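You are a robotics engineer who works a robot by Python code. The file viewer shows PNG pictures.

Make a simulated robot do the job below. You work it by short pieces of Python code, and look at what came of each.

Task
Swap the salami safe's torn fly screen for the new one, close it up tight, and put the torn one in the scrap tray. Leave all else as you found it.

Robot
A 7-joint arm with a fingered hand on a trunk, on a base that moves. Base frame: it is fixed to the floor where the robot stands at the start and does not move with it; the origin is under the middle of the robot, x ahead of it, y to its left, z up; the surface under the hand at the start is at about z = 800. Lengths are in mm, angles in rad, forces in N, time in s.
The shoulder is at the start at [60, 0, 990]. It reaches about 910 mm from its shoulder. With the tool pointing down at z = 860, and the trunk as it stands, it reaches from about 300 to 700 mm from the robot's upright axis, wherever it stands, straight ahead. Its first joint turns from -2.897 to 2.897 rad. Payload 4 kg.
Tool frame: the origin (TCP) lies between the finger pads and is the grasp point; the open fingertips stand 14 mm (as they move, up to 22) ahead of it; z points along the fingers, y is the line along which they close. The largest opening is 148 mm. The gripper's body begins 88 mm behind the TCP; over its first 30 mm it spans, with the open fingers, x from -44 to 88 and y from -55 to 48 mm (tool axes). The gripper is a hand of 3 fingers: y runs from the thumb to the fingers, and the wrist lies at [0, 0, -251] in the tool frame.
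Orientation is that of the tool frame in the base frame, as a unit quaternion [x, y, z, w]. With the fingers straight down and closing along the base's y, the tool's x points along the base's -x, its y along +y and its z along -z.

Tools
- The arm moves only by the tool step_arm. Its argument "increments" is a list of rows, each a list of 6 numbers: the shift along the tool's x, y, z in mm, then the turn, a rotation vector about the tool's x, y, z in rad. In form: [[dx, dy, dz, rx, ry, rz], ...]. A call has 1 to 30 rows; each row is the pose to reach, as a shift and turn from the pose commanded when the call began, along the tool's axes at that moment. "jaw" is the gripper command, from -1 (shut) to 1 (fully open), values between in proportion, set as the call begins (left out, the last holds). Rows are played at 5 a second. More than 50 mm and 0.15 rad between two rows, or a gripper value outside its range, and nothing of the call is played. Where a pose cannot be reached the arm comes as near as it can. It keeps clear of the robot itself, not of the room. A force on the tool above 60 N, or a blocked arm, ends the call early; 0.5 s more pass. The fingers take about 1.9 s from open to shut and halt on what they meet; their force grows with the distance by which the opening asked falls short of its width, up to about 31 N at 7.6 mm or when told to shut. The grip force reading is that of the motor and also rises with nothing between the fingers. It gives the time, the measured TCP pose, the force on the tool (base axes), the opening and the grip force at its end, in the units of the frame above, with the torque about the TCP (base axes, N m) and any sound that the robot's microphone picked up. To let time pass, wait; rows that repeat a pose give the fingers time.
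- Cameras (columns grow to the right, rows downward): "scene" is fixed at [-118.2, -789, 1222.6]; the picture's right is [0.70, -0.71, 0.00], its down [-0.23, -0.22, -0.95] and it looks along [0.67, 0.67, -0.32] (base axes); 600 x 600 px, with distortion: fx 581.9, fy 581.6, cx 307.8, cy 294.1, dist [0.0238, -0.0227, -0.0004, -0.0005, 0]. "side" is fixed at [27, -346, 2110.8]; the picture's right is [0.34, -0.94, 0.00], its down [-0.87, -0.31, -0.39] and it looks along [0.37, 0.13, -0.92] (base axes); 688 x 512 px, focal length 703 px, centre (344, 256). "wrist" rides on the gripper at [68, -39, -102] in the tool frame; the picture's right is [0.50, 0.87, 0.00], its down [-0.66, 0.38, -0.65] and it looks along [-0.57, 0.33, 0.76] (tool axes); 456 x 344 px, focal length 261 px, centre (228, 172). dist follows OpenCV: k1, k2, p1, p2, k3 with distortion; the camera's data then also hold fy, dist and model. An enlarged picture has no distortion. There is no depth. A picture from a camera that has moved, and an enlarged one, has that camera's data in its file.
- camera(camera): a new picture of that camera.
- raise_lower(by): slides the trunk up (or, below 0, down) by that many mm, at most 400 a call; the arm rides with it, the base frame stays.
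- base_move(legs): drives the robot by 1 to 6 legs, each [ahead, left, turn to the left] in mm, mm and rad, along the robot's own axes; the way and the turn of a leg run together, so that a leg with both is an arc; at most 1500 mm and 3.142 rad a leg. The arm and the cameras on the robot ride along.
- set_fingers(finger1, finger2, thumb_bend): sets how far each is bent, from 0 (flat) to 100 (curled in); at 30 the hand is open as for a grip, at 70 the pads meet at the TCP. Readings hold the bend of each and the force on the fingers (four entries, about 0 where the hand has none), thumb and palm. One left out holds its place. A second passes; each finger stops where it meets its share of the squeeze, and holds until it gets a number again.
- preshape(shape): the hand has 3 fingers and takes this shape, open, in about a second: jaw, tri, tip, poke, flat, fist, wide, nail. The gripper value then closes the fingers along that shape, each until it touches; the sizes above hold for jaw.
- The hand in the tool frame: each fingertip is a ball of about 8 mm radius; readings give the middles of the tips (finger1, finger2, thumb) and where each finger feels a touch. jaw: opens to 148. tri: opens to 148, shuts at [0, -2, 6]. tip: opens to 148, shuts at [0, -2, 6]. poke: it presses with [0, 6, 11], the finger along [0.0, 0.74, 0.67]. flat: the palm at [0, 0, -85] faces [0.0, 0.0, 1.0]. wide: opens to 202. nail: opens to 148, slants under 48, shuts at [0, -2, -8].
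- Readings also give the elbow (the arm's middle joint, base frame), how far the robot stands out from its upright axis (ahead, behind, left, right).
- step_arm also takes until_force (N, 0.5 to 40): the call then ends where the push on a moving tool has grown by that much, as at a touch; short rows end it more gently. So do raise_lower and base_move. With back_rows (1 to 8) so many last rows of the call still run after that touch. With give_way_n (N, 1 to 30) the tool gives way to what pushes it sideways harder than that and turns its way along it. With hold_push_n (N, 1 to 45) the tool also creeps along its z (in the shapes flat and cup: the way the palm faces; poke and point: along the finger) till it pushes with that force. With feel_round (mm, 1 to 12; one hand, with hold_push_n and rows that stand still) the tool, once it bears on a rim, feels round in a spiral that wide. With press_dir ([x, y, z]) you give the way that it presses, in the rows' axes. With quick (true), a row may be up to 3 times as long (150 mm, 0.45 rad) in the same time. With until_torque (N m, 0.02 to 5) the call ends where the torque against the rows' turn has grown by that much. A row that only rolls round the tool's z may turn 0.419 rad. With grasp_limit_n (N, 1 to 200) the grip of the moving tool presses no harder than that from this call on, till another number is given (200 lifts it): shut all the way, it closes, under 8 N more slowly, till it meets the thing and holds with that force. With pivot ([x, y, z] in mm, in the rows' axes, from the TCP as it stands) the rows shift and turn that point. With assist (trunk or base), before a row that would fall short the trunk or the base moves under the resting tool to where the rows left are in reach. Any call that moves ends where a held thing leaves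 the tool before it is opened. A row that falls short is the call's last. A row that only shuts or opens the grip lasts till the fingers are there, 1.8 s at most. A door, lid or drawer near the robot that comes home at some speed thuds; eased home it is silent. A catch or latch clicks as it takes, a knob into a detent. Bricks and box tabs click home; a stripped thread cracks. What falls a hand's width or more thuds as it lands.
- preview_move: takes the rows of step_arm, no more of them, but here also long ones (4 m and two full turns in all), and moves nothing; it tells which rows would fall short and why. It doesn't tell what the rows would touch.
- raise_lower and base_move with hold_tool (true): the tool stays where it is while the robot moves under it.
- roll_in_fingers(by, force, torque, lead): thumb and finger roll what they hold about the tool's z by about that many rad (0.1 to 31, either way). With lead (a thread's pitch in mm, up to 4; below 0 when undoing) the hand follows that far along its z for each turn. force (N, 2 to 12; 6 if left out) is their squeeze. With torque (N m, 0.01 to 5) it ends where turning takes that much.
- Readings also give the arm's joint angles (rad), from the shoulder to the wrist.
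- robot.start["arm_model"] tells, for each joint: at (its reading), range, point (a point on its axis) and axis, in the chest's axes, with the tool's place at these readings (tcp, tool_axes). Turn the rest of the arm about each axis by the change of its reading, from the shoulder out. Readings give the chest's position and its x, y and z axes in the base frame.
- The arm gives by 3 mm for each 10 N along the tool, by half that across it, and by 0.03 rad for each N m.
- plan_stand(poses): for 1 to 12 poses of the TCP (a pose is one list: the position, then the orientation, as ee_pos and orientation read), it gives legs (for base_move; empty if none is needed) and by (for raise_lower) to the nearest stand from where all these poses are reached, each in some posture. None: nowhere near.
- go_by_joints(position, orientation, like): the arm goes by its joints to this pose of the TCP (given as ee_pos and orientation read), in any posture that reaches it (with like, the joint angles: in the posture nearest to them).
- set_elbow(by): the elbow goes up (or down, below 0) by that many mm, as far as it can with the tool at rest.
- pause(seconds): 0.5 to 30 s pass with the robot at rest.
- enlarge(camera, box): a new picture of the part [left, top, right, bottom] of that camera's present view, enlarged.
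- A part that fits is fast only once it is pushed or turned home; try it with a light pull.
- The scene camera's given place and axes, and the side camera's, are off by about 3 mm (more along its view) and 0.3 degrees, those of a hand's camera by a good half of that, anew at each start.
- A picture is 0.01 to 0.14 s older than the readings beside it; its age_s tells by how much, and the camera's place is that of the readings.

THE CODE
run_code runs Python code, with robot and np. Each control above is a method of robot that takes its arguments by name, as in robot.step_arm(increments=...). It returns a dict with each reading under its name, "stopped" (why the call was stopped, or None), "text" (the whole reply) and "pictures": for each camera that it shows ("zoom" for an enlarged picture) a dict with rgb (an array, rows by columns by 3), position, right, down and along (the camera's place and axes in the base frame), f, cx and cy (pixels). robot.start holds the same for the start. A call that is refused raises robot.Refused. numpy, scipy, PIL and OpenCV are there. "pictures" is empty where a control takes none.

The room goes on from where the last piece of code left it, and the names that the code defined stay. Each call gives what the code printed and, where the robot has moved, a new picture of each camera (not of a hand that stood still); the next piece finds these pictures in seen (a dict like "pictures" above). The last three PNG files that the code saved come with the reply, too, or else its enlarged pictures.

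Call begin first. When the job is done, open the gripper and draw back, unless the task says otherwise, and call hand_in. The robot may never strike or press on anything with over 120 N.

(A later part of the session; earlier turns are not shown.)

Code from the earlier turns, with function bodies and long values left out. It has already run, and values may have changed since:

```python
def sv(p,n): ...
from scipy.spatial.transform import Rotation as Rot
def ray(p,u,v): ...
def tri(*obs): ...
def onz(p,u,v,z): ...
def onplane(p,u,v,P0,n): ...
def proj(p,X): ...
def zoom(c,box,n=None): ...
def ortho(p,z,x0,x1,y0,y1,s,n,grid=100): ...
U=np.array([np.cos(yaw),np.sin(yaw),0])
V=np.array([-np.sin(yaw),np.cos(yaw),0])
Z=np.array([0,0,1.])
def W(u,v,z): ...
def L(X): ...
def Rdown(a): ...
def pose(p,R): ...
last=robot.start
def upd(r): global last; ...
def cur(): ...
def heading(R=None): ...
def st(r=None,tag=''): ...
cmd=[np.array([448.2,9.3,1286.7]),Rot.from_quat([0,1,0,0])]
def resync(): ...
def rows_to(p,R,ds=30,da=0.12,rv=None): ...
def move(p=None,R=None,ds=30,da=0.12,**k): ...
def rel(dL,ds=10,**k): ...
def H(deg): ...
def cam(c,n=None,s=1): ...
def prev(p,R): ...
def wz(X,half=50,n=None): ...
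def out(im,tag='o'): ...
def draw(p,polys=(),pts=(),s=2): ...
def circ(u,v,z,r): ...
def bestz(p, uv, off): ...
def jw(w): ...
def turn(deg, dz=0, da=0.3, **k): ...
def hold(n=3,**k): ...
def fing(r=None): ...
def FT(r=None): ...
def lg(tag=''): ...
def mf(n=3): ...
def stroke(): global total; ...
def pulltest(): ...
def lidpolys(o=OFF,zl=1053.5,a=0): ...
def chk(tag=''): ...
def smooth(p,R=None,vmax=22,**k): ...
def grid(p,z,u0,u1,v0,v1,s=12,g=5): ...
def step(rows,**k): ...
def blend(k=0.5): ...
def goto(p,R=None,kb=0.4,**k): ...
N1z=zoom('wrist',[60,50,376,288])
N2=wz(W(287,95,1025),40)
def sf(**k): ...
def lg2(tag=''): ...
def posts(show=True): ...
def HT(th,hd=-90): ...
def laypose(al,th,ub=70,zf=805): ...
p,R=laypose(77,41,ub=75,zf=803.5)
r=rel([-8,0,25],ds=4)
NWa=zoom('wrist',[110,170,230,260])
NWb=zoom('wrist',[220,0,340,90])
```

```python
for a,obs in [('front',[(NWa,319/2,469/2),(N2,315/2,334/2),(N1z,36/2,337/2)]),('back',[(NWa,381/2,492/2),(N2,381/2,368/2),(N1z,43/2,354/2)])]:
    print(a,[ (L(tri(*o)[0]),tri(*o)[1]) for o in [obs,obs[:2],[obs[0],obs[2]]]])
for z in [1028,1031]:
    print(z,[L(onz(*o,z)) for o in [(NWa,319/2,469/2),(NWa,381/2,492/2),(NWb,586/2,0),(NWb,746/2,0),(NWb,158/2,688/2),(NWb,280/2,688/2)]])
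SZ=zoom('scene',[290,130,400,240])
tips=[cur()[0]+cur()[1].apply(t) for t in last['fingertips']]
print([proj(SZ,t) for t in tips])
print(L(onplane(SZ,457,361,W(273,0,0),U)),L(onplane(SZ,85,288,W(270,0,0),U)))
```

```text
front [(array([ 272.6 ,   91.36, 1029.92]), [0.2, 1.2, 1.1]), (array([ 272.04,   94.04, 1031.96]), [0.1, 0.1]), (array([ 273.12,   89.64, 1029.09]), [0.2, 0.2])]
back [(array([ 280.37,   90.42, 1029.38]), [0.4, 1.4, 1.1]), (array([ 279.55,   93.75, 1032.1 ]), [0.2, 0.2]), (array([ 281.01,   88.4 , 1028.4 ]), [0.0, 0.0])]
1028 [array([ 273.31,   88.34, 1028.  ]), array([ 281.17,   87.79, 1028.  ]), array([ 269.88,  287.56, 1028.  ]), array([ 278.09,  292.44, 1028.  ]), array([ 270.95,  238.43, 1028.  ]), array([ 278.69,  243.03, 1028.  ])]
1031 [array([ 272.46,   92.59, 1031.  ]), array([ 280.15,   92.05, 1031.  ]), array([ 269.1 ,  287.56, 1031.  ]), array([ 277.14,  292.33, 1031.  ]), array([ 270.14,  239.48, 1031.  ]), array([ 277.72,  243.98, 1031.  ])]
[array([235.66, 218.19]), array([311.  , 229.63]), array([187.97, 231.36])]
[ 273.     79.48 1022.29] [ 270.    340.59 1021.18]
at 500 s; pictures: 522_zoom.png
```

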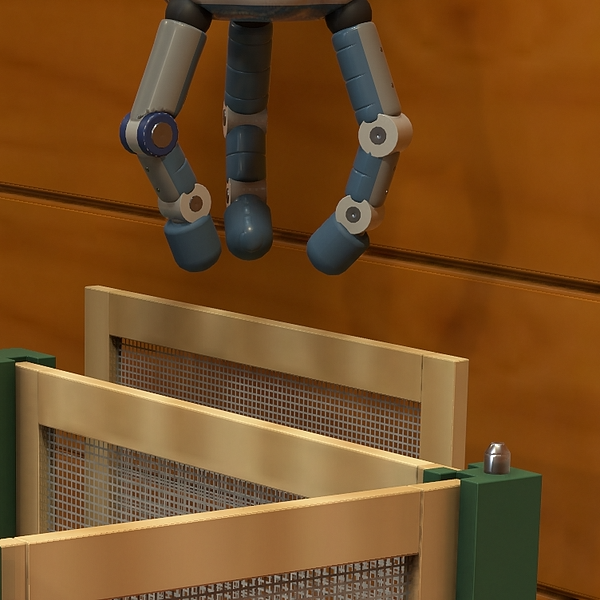

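```python
r=move(W(274.0,220.2,1025.8),H(-89.2),ds=3,until_force=3); st()
sf(finger1=61,finger2=61,thumb_bend=63); print(mf()); fing()
sf(finger1=63,finger2=63,thumb_bend=66); print(mf()); fing()
for b in [68,70,71,72]:
    r=sf(thumb_bend=b); f=mf(); print(b,last['grasp_force'],last['width'],f); fing()
    if np.linalg.norm(f)>5 or last['finger forces'][4]>9: break
zoom('scene',[290,130,400,240],'a.png')
```

```text
t 503.3 L [ 273.83  220.85 1025.7 ] hd -89.3 zax [    1.56    -1.25 -1000.  ] F [0.08 0.12 0.  ] T [ 0.05 -0.02  0.01] w 43.3 g 0.0 stop None
[0.09 0.17 0.16]
  tips [[21.8, 12.5, 6.5], [-21.3, 11.6, 5.8], [0.1, -20.5, 5.9]] ff [0.0, 0.0, 0.0, 0.0, 0.1, 0.0] bend [61.0, 61.0, 63.0] [('mean force', [0.12, 0.15, 0.16])]
[-0.07  0.06  0.22]
  tips [[18.4, 9.4, 5.8], [-17.8, 9.8, 6.0], [-0.6, -15.5, 5.7]] ff [0.1, 0.1, 0.1, 0.0, 0.0, 0.0] bend [63.0, 63.0, 66.0] [('mean force', [-0.06, 0.07, 0.22])]
68 1.0 13.7 [-0.01 -0.2  -0.15]
  tips [[17.4, 10.4, 6.3], [-17.6, 9.7, 7.3], [-0.1, -12.6, 4.9]] ff [0.2, 0.8, 0.0, 0.0, 0.9, 0.0] bend [63.0, 63.0, 67.0] [('mean force', [-0.05, -0.19, -0.15]), ('touch', [None, [-18.1, 3.7, 7.2], [-0.1, -5.5, 5.7]])]
70 7.9 11.7 [ 0.05 -0.41  1.59]
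  tips [[18.3, 10.4, 7.1], [-19.6, 11.7, 6.0], [0.9, -7.3, 6.6]] ff [4.0, 3.9, 0.1, 0.0, 7.8, 0.0] bend [63.0, 62.0, 70.0] [('mean force', [-0.03, -0.41, 1.59]), ('touch', [[17.7, 5.1, 6.7], [-19.2, 5.8, 5.7], [0.2, -2.9, 7.0]])]
71 6.2 12.3 [-0.1   0.3   0.18]
  tips [[20.0, 16.2, 6.9], [-15.3, 17.5, 7.3], [0.8, -2.7, 4.2]] ff [3.6, 2.6, 0.0, 0.1, 6.1, 0.0] bend [61.0, 61.0, 70.0] [('mean force', [-0.04, 0.31, 0.18]), ('touch', [[19.0, 10.5, 5.9], [-15.5, 11.6, 7.8], [0.4, 3.2, 4.8]])]
72 17.0 10.6 [-0.02  0.26  0.39]
  tips [[18.2, 8.8, 5.5], [-19.2, 9.4, 5.2], [-0.2, -8.5, 6.2]] ff [9.2, 8.4, 0.0, 0.1, 17.6, 0.1] bend [63.0, 63.0, 69.0] [('mean force', [0.03, 0.26, 0.39]), ('touch', [[18.3, 3.6, 6.3], [-18.9, 4.0, 5.3], [-0.3, -4.0, 5.7]])]
at 514 s; pictures: scene, wrist, side, a.png
```

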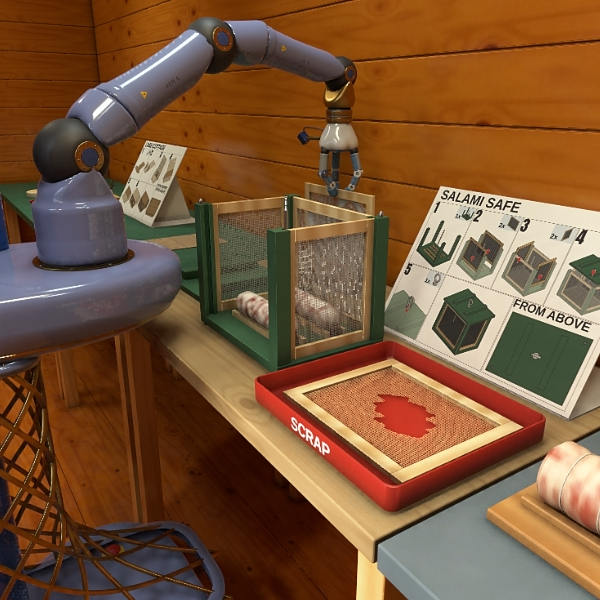

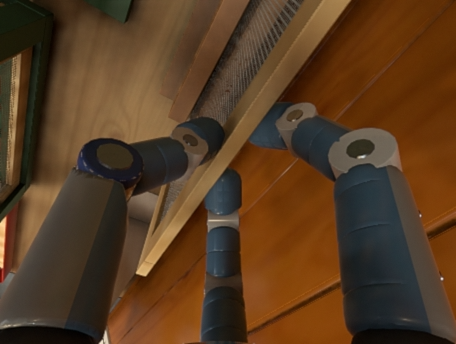

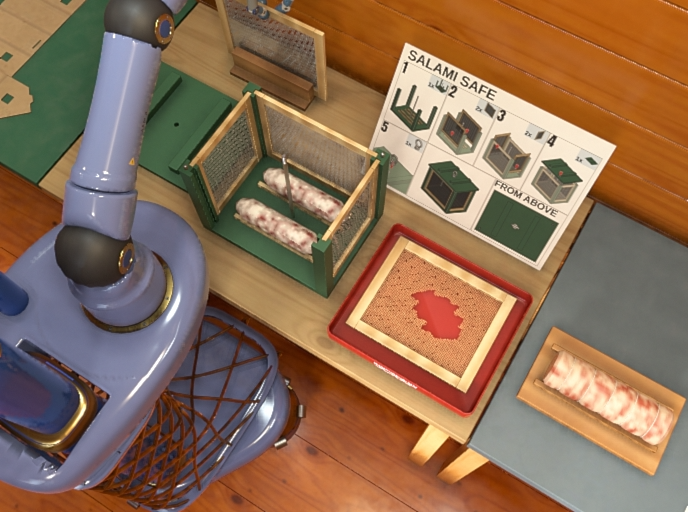

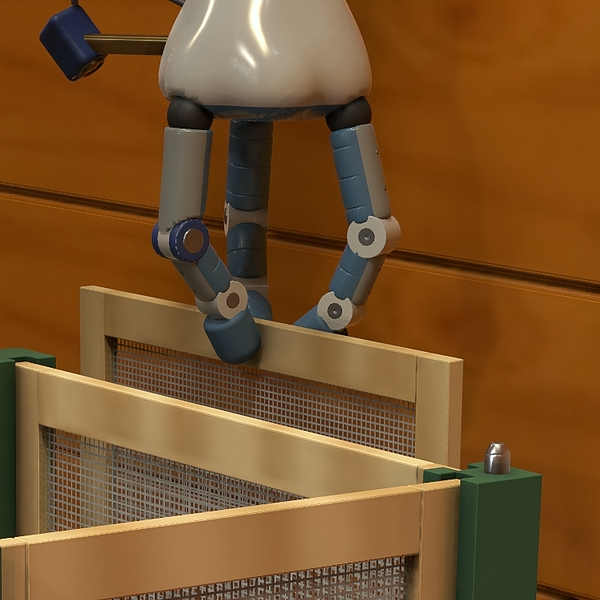

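```python
r=rel([0,0,15],ds=2,until_force=4); lg2()
r=rel([0,0,45],ds=3,until_force=4); lg2(); print(last['joint angles'])
path=[W(230,270,1110),W(170,310,1160),W(60,310,1230),W(-20,300,1295),W(-103,100,1295),W(-103,-5,1295)]
rows=[[float(x) for x in list(cmd[1].inv().apply(p-cmd[0]))+[0,0,0]] for p in path]
print(robot.preview_move(increments=rows)['text'])
zoom('side',[200,0,350,120],'a.png')
```

```text
cmd [ 274.   220.2 1040.8] meas [ 274.46  220.78 1041.2 ] F [ 0.04 -0.13 -0.87] g 17.2 touch [[18.2, 3.7, 6.4], [-18.6, 3.5, 5.2], [0.2, -3.9, 6.1]]
 cmd [ 274.   220.2 1085.8] meas [ 274.34  220.86 1086.1 ] F [-0.21  0.02 -0.95] g 16.8 touch [[18.0, 4.0, 5.6], [-19.1, 4.0, 5.0], [0.3, -3.9, 5.8]]
[-0.267, 0.897, -0.253, 0.752, 0.195, 1.508, 0.082]
every row is in reach
fingertips at the last pose, as now bent (base frame): [[500.0, -2.0, 1289.0], [493.0, -38.0, 1290.0], [479.0, -16.0, 1289.0]]
at 521 s; pictures: scene, wrist, side, a.png
```

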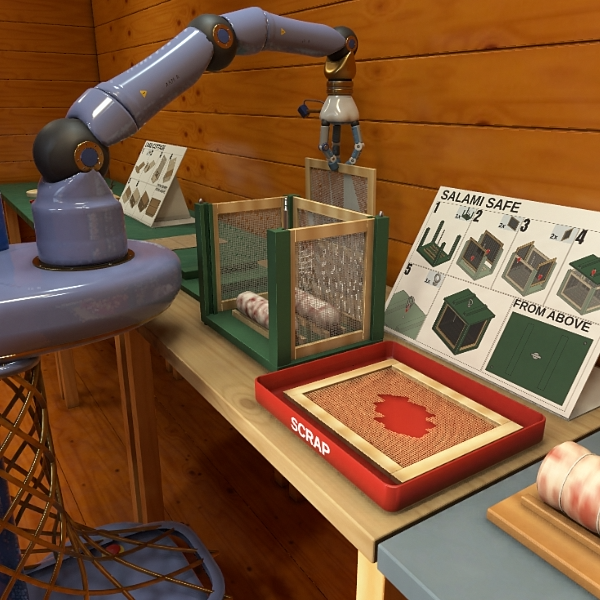

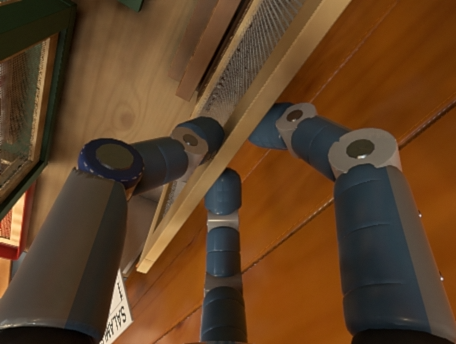

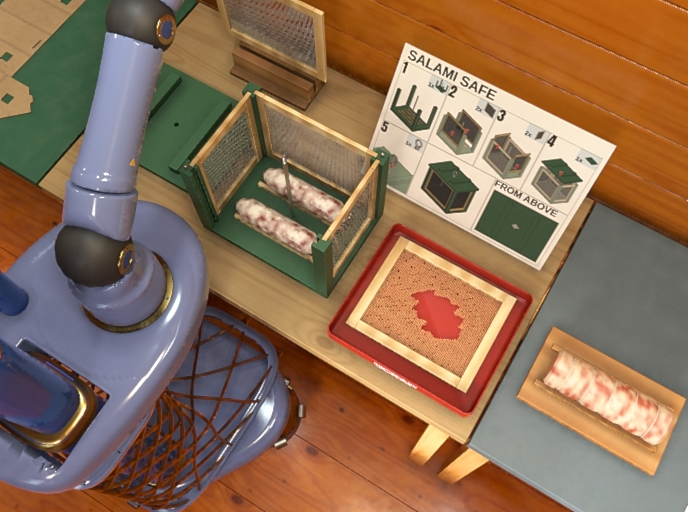

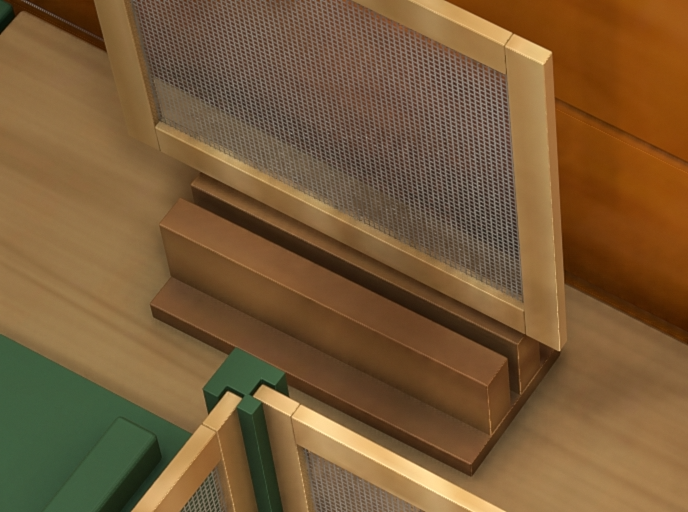

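```python
for p in path:
    r=smooth(p,H(-90),vmax=16); assert not r['stopped']
    assert np.linalg.norm(cur()[0]-cmd[0])<6,(cur()[0]-cmd[0])
blend(0.4); move(W(-104,-5,1270),H(-90),ds=3,until_force=2); hold(10); lg2(); st()
PA=posts()
```

```text
cmd [-104.   -5. 1270.] meas [-103.73   -5.59 1270.9 ] F [ 0.32 -0.33 -0.67] g 15.7 touch [[17.7, 4.6, 6.6], [-18.7, 4.0, 5.2], [0.6, -4.0, 5.6]]
 t 542.8 L [-103.73   -5.59 1270.9 ] hd -89.7 zax [    1.26     1.55 -1000.  ] F [-0.17 -0.65 -0.6 ] T [ 0.02 -0.04 -0.04] w 10.5 g 15.7 stop None
at 543 s; pictures: scene, wrist, side, o20.png, o21.png
```

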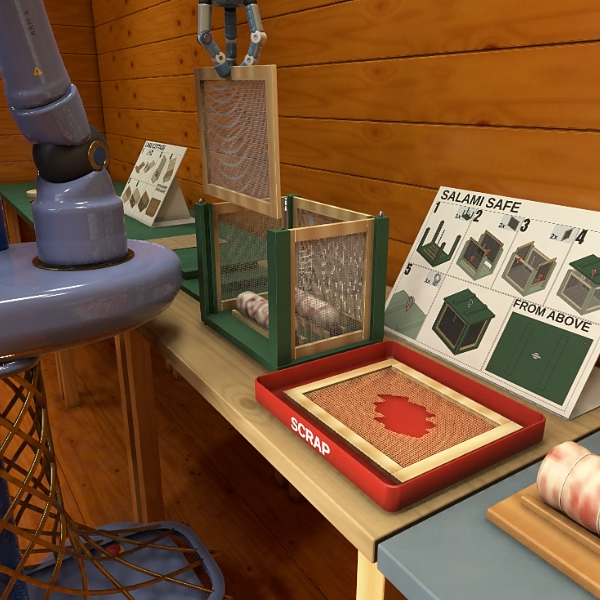

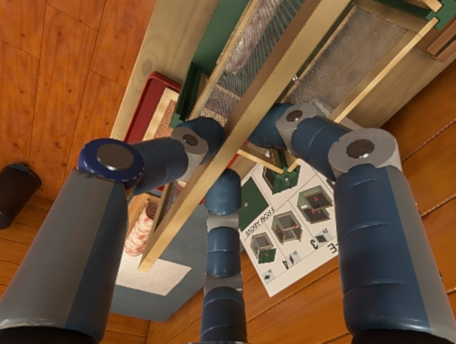

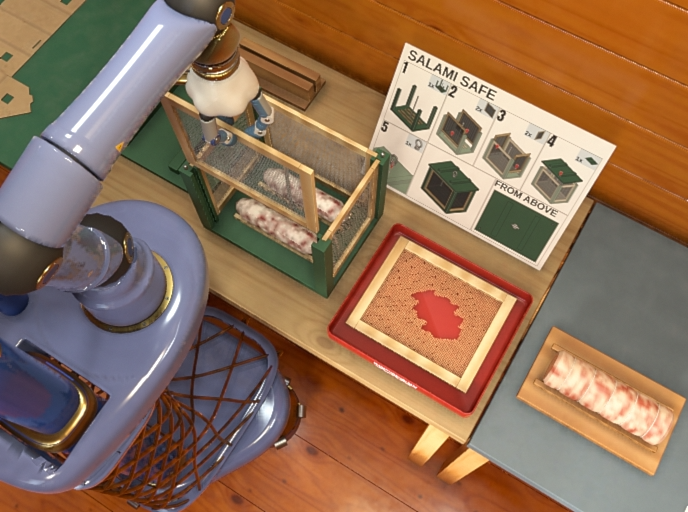

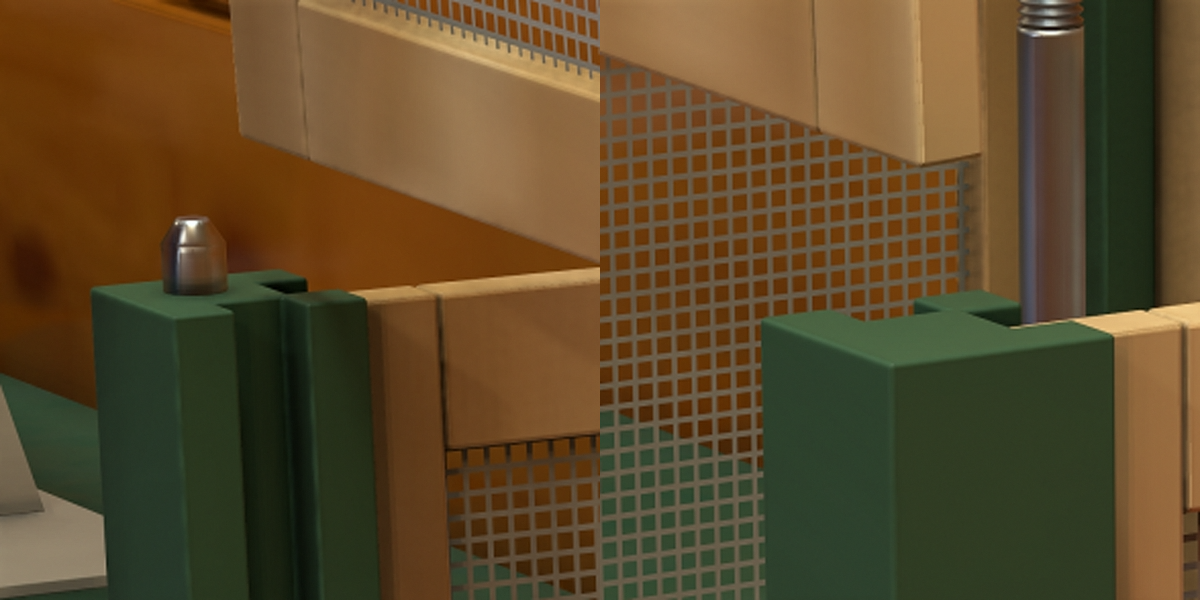

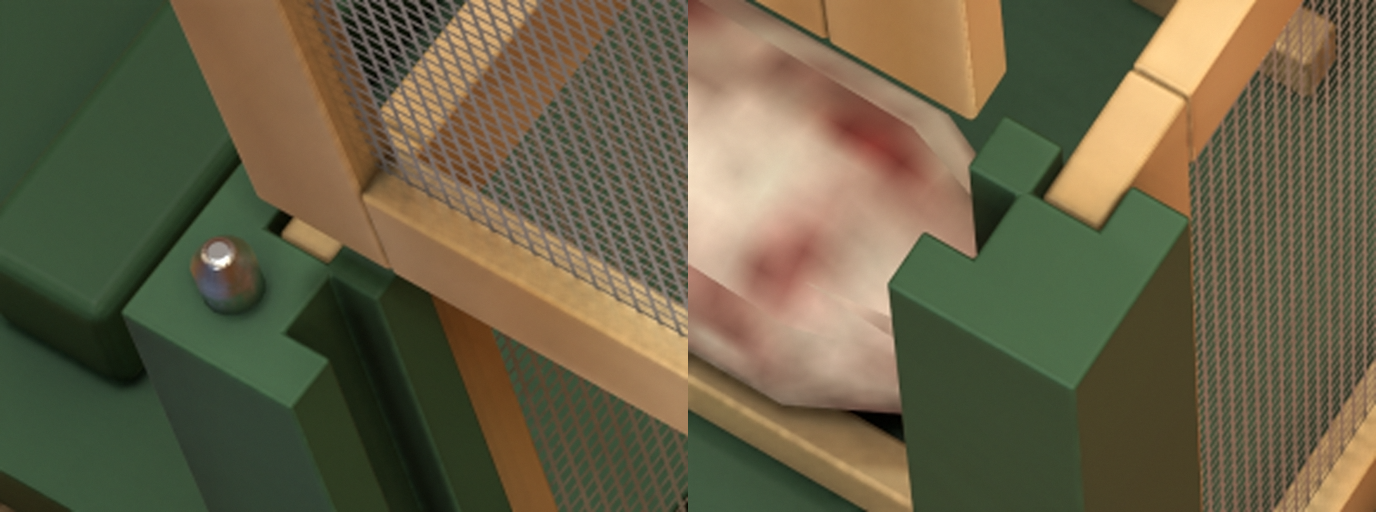

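```python
def T2(P,side,s,d):
    X,e=tri((P[side],s[0]-600*side,s[1]),(P[2+side],d[0]-688*side,d[1])); return L(X),e
SL=T2(PA,0,(213,304),(286,333)); SR=T2(PA,1,(868,321),(975,260))
PLo=T2(PA,0,(92,290),(125,313)); PRo=T2(PA,1,(893,367),(1074,388))
print(SL,SR,PLo,PRo, SL[0]-PLo[0],SR[0]-PRo[0])
def corners(P,ls,ld,rs,rd):
    a=T2(P,0,ls,ld); b=T2(P,1,rs,rd)
    dl=a[0]-SL[0]; dr=b[0]-SR[0]
    print('left rel',dl,a[1],'right rel',dr,b[1],'width',np.linalg.norm(a[0]-b[0]),'slots',np.linalg.norm(SL[0]-SR[0]))
    print(' errors: u',(dl[0]+dr[0])/2-1,'v',(dl[1]+dr[1])/2,'yaw deg',np.degrees((dr[0]-dl[0])/257),'roll deg (left high)',np.degrees((dl[2]-dr[2])/257))
    return dl,dr
corners(PA,(240,135),(257,193),(923,165),(974,119))
SC=zoom('scene',[175,50,305,180],'a.png'); SD=zoom('side',[150,80,330,214],'b.png')
```

```text
(array([-102.31,  130.54, 1033.38]), [1.6, 1.6]) (array([-102.13, -133.01, 1033.43]), [1.4, 1.4]) (array([-110.42,  149.23, 1033.24]), [1.5, 1.5]) (array([-109.98, -151.55, 1033.15]), [1.3, 1.3]) [  8.11 -18.69   0.14] [ 7.85 18.54  0.28]
left rel [ 6.82  4.43 19.86] [1.6, 1.6] right rel [10.3   6.06 13.77] [1.5, 1.5] width 262.01475136654665 slots 263.5547342133493
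 errors: u 7.56310300885044 v 5.247416660901877 yaw deg 0.7751976575196304 roll deg (left high) 1.3572779377725617
at 543 s; pictures: a.png, b.png
```

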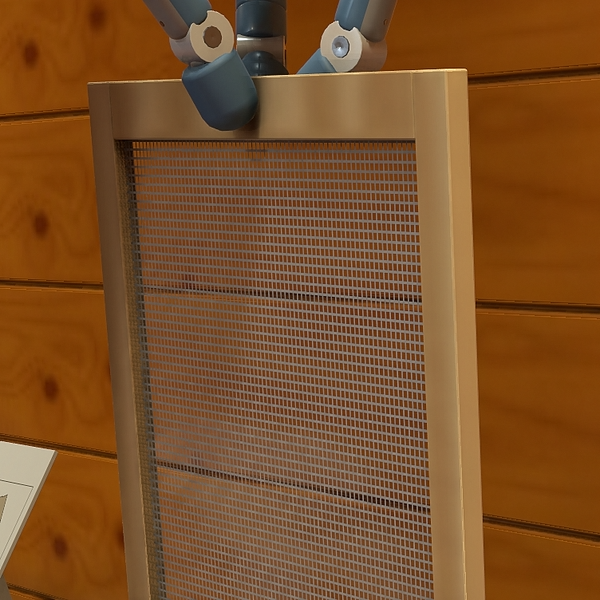

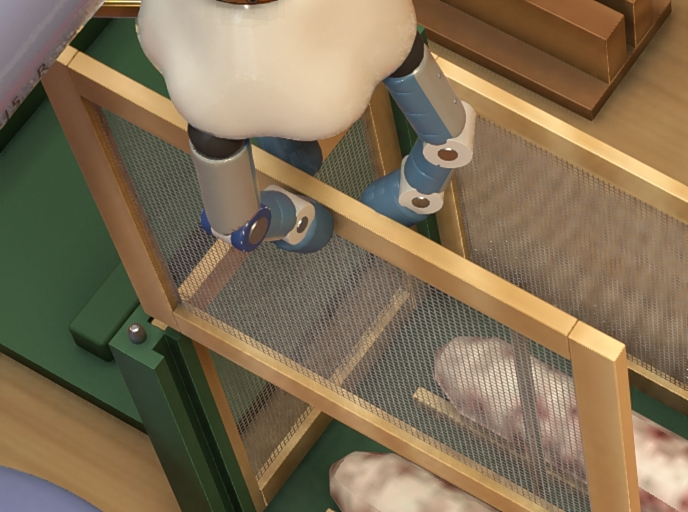

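```python
def adj(du=0,dv=0,dz=0,swing=0,roll=0,yw=0,**k):
    # swing>0: bottom toward +u ; roll>0: left end up ; yw>0 ccw
    Rw=Rot.from_rotvec(np.radians(-swing*V+roll*U+yw*Z))
    p=cmd[0]+du*U+dv*V+dz*Z
    return move(p,Rw*cmd[1],ds=2,da=0.01,**k)
adj(du=1.4,dv=-0.2,dz=-6,swing=-2.5,roll=-1.36,yw=-0.78); hold(10); lg2(); st()
PB=posts()
```

```text
cmd [-102.6   -5.2 1264. ] meas [-101.32   -7.34 1264.  ] F [-0.19  0.06 -0.96] g 16.2 touch [[17.2, 4.6, 5.6], [-20.1, 3.7, 5.4], [-0.3, -4.4, 5.9]]
 t 547.1 L [-101.32   -7.34 1264.  ] hd -90.8 zax [ -43.67  -18.38 -998.88] F [ 1.06 -0.19 -0.9 ] T [-0.02 -0.   -0.01] w 10.5 g 16.2 stop None
at 547 s; pictures: scene, wrist, side, o22.png, o23.png
```

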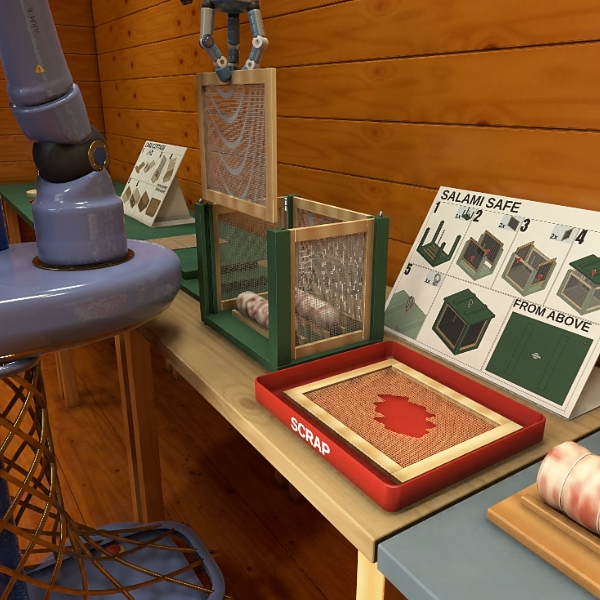

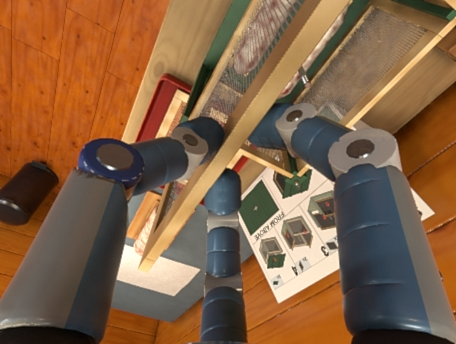

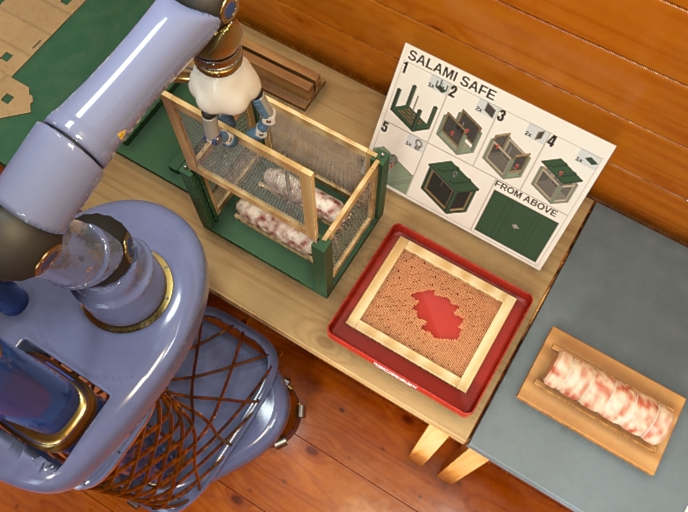

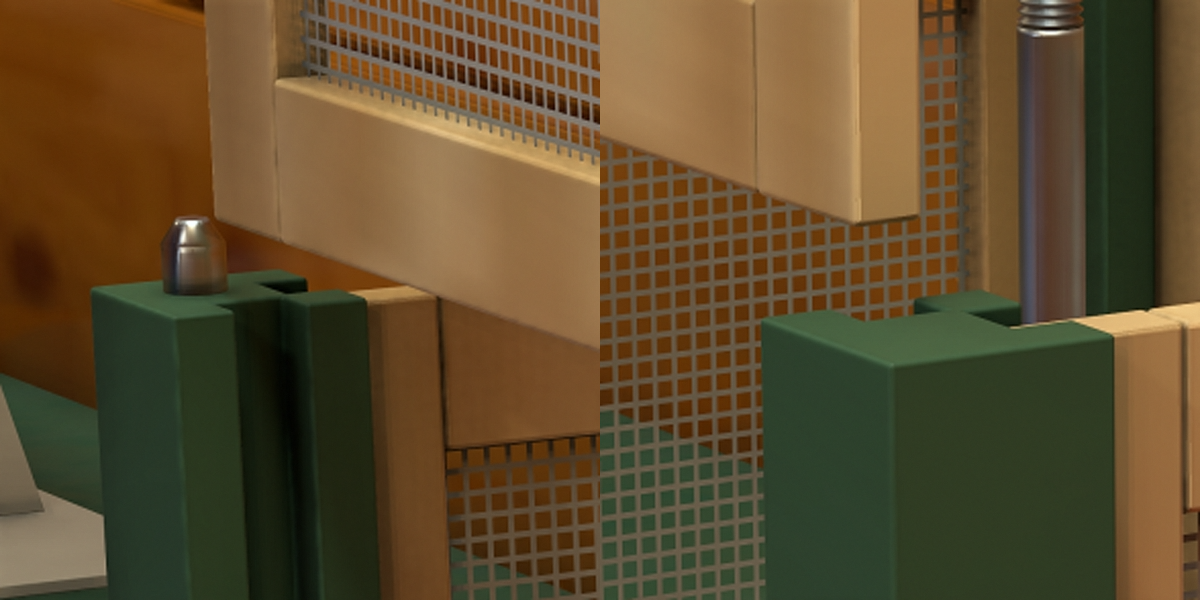

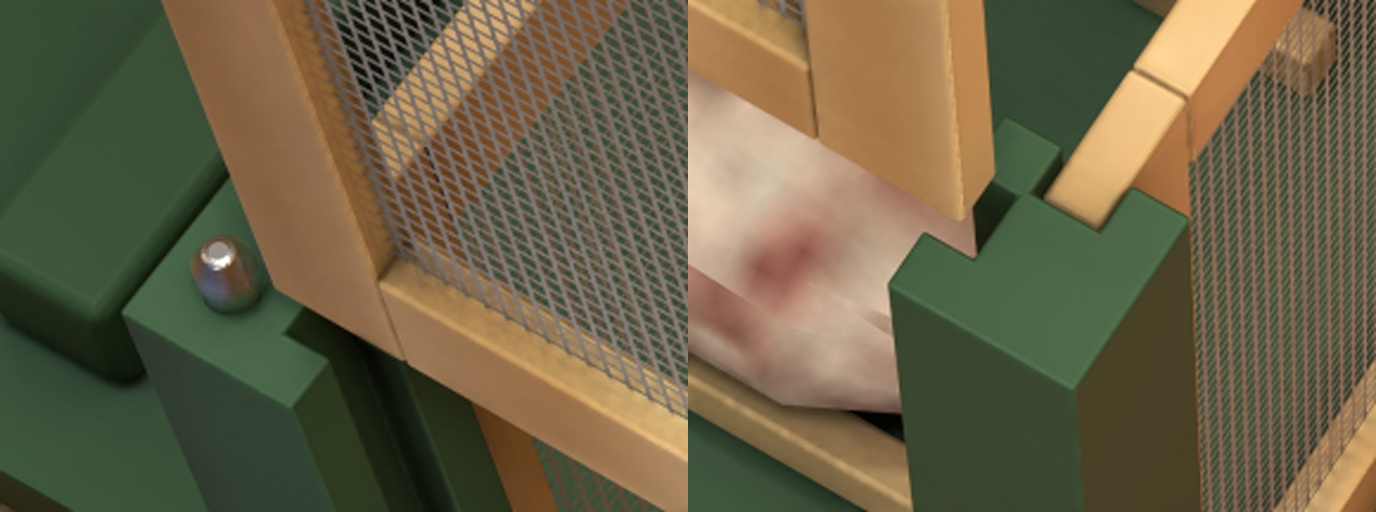

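```python
corners(PB,(215,218),(275,289),(859,224),(962,222));
```

```text
left rel [ 0.52 -0.74 10.77] [1.6, 1.6] right rel [-0.12  1.29  9.71] [1.5, 1.5] width 261.5345224579345 slots 263.5547342133493
 errors: u -0.8007893929763625 v 0.2746468028384328 yaw deg -0.1419331528242287 roll deg (left high) 0.23525504258529129
at 547 s; pictures: none, as the robot has not moved
```

```python
adj(du=0.7,dv=-0.1,dz=-7,yw=0.14,until_force=2); hold(5); lg2()
PC=posts()
```

```text
cmd [-101.9   -5.3 1257. ] meas [-102.5    -5.13 1257.5 ] F [-0.48  0.18 -0.49] g 15.9 touch [[17.9, 3.8, 6.1], [-20.1, 4.1, 6.4], [0.0, -4.5, 6.0]]
at 550 s; pictures: scene, wrist, side, o24.png, o25.png
```

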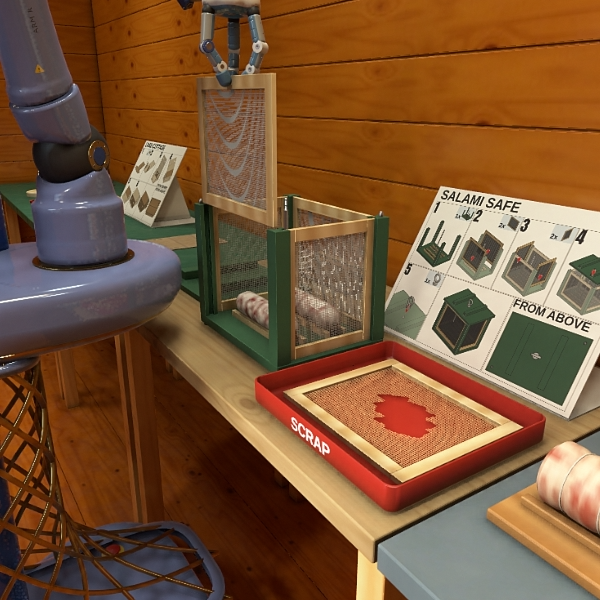

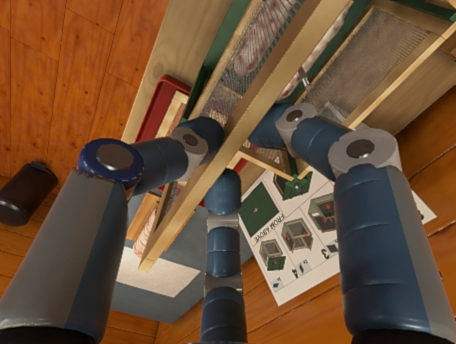

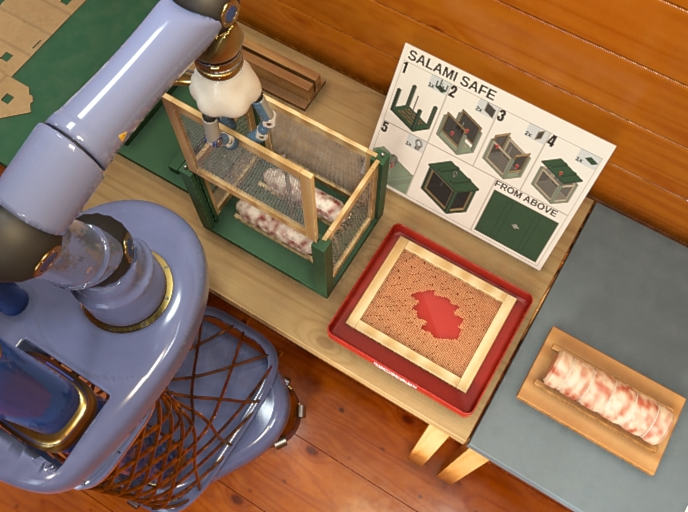

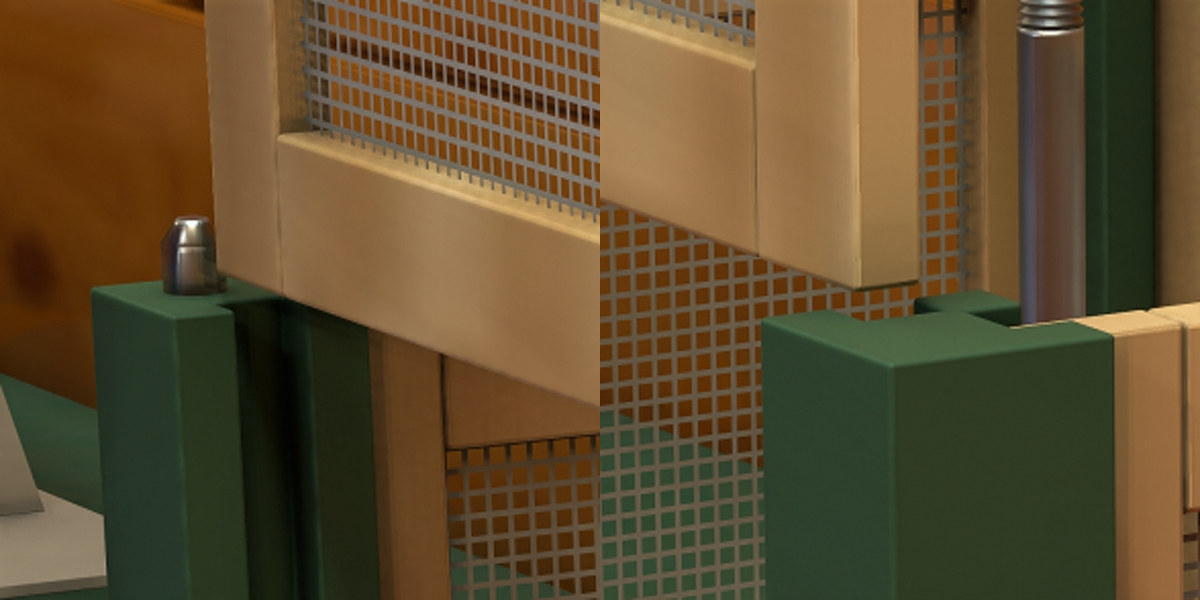

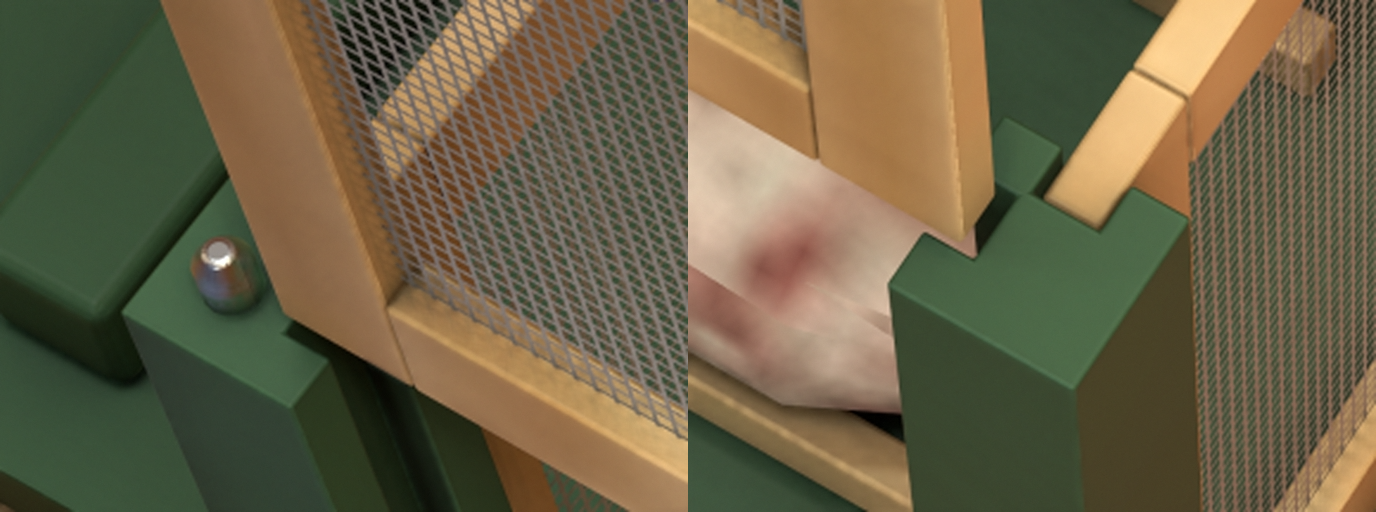

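```python
dl,dr=corners(PC,(218,273),(285,313),(861,291),(963,240))
eu=(dl[0]+dr[0])/2-1; ev=(dl[1]+dr[1])/2
adj(du=float(np.clip(-eu,-1,1)),dv=float(np.clip(-ev,-0.5,0.5)),dz=-1,until_force=2); hold(3)
r=rel([0,0,-12],ds=0.7,until_force=1.5); lg2()
PD=posts()
```

```text
left rel [ 0.84 -0.18  3.82] [1.6, 1.6] right rel [0.41 1.88 2.7 ] [1.4, 1.4] width 261.4965104741799 slots 263.5547342133493
 errors: u -0.37333281196990953 v 0.8522117421825612 yaw deg -0.09445935958177758 roll deg (left high) 0.24904318964529754
 cmd [-101.53   -5.8  1244.  ] meas [-101.21   -6.91 1243.1 ] F [ 0.23 -0.13 -0.8 ] g 16.1 touch [[18.5, 4.1, 5.8], [-20.0, 3.7, 5.8], [-0.5, -4.0, 5.8]]
at 556 s; pictures: scene, wrist, side, o26.png, o27.png
```

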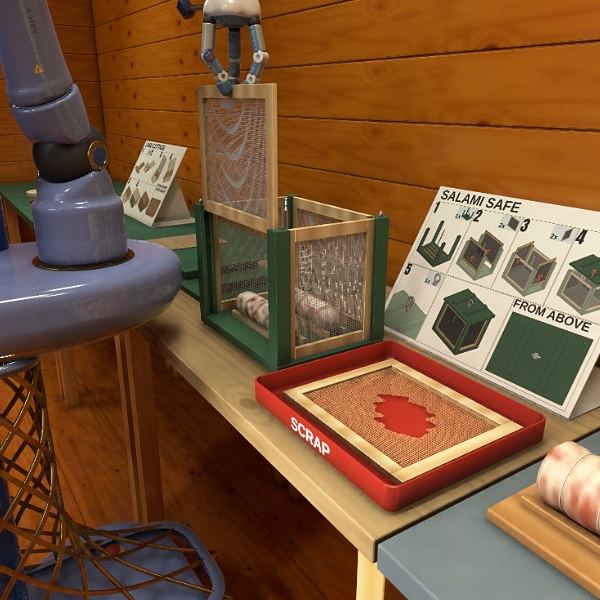

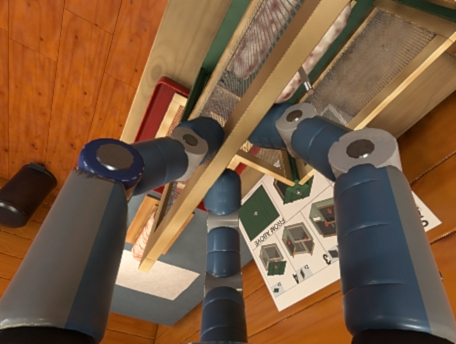

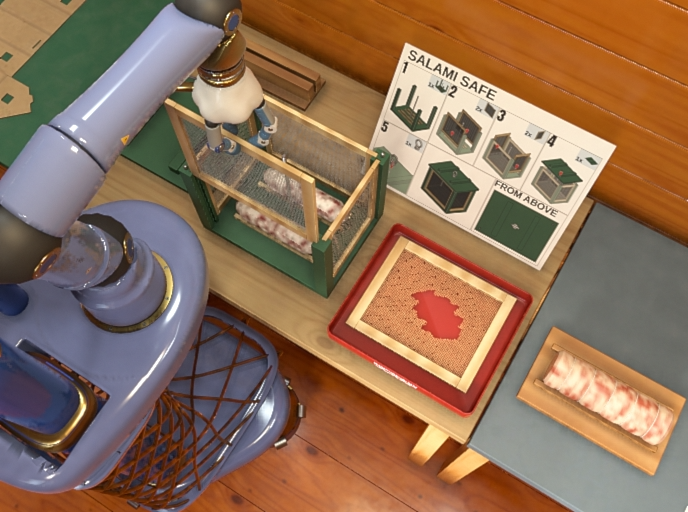

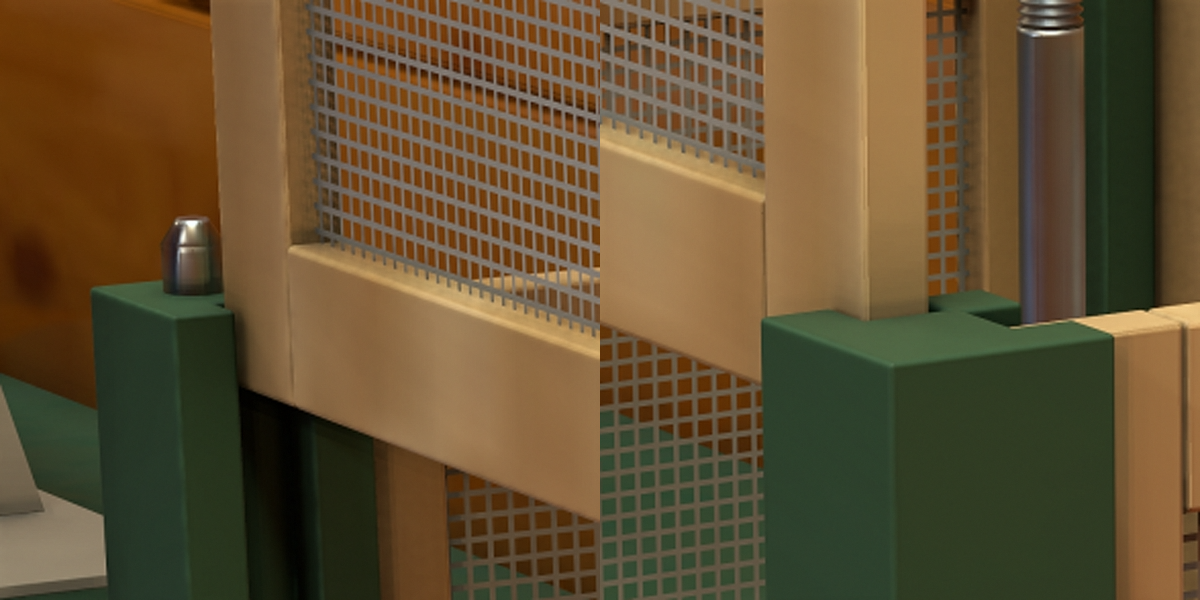

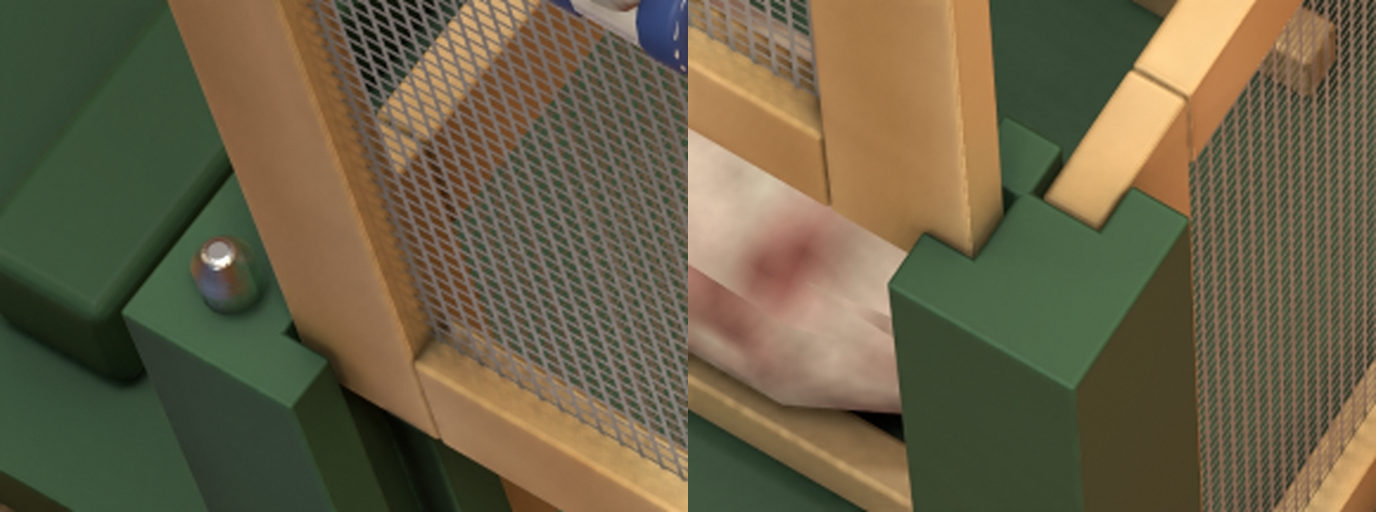

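```python
for zt in [1215,1180,1140,1100,1065,1045]:
    r=rel([0,0,zt-cmd[0][2]],ds=3,until_force=3); f=lg2()
    if r['stopped']: break
    c=np.clip(f[:2]*0.3,-0.7,0.7)*(np.abs(f[:2])>1)
    if c.any(): rel([c[0],c[1],0])
else:
    r=rel([0,0,-16],ds=0.8,until_force=3.5); lg2()
PE=posts()
```

```text
cmd [-101.53   -5.8  1215.  ] meas [-100.66   -6.59 1214.9 ] F [-0.14  0.09 -0.92] g 16.5 touch [[18.2, 3.9, 5.8], [-19.8, 3.2, 5.0], [-0.3, -3.7, 5.5]]
 cmd [-101.53   -5.8  1180.  ] meas [-102.43   -6.45 1179.8 ] F [-0.15  0.16 -1.01] g 15.8 touch [[18.1, 3.9, 6.9], [-19.5, 4.2, 6.3], [0.3, -3.9, 6.6]]
 cmd [-101.53   -5.8  1140.  ] meas [-100.97   -6.56 1138.9 ] F [ 0.2  -0.09 -0.76] g 16.3 touch [[17.9, 4.0, 5.4], [-19.6, 4.4, 6.5], [0.5, -4.1, 5.9]]
 cmd [-101.53   -5.8  1100.  ] meas [-101.84   -6.33 1100.4 ] F [ 0.06 -0.27 -0.8 ] g 15.9 touch [[17.8, 4.6, 6.1], [-19.9, 4.0, 5.8], [0.0, -4.0, 5.8]]
 cmd [-101.53   -5.8  1065.  ] meas [-100.92   -6.34 1064.1 ] F [ 0.2  -0.11 -1.01] g 16.4 touch [[17.9, 4.6, 6.0], [-20.4, 4.3, 5.5], [0.3, -4.0, 6.2]]
 cmd [-101.53   -5.8  1045.  ] meas [-101.5    -7.48 1045.3 ] F [-0.11  0.29 -1.03] g 16.2 touch [[17.3, 3.1, 6.2], [-19.6, 4.2, 6.0], [0.4, -3.8, 5.9]]
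STOP stopped in row 13: the force on the tool changed by as much as was asked; the commanded pose now lies on the row's line, as far along as the tool got
 cmd [-101.53   -5.8  1037.2 ] meas [-102.99   -7.18 1037.2 ] F [ 0.11 -0.29  1.43] g 16.4 touch [[17.9, 2.6, 6.1], [-20.2, 4.1, 6.0], [0.1, -3.6, 5.8]]
at 580 s; pictures: scene, wrist, side, o28.png, o29.png
```

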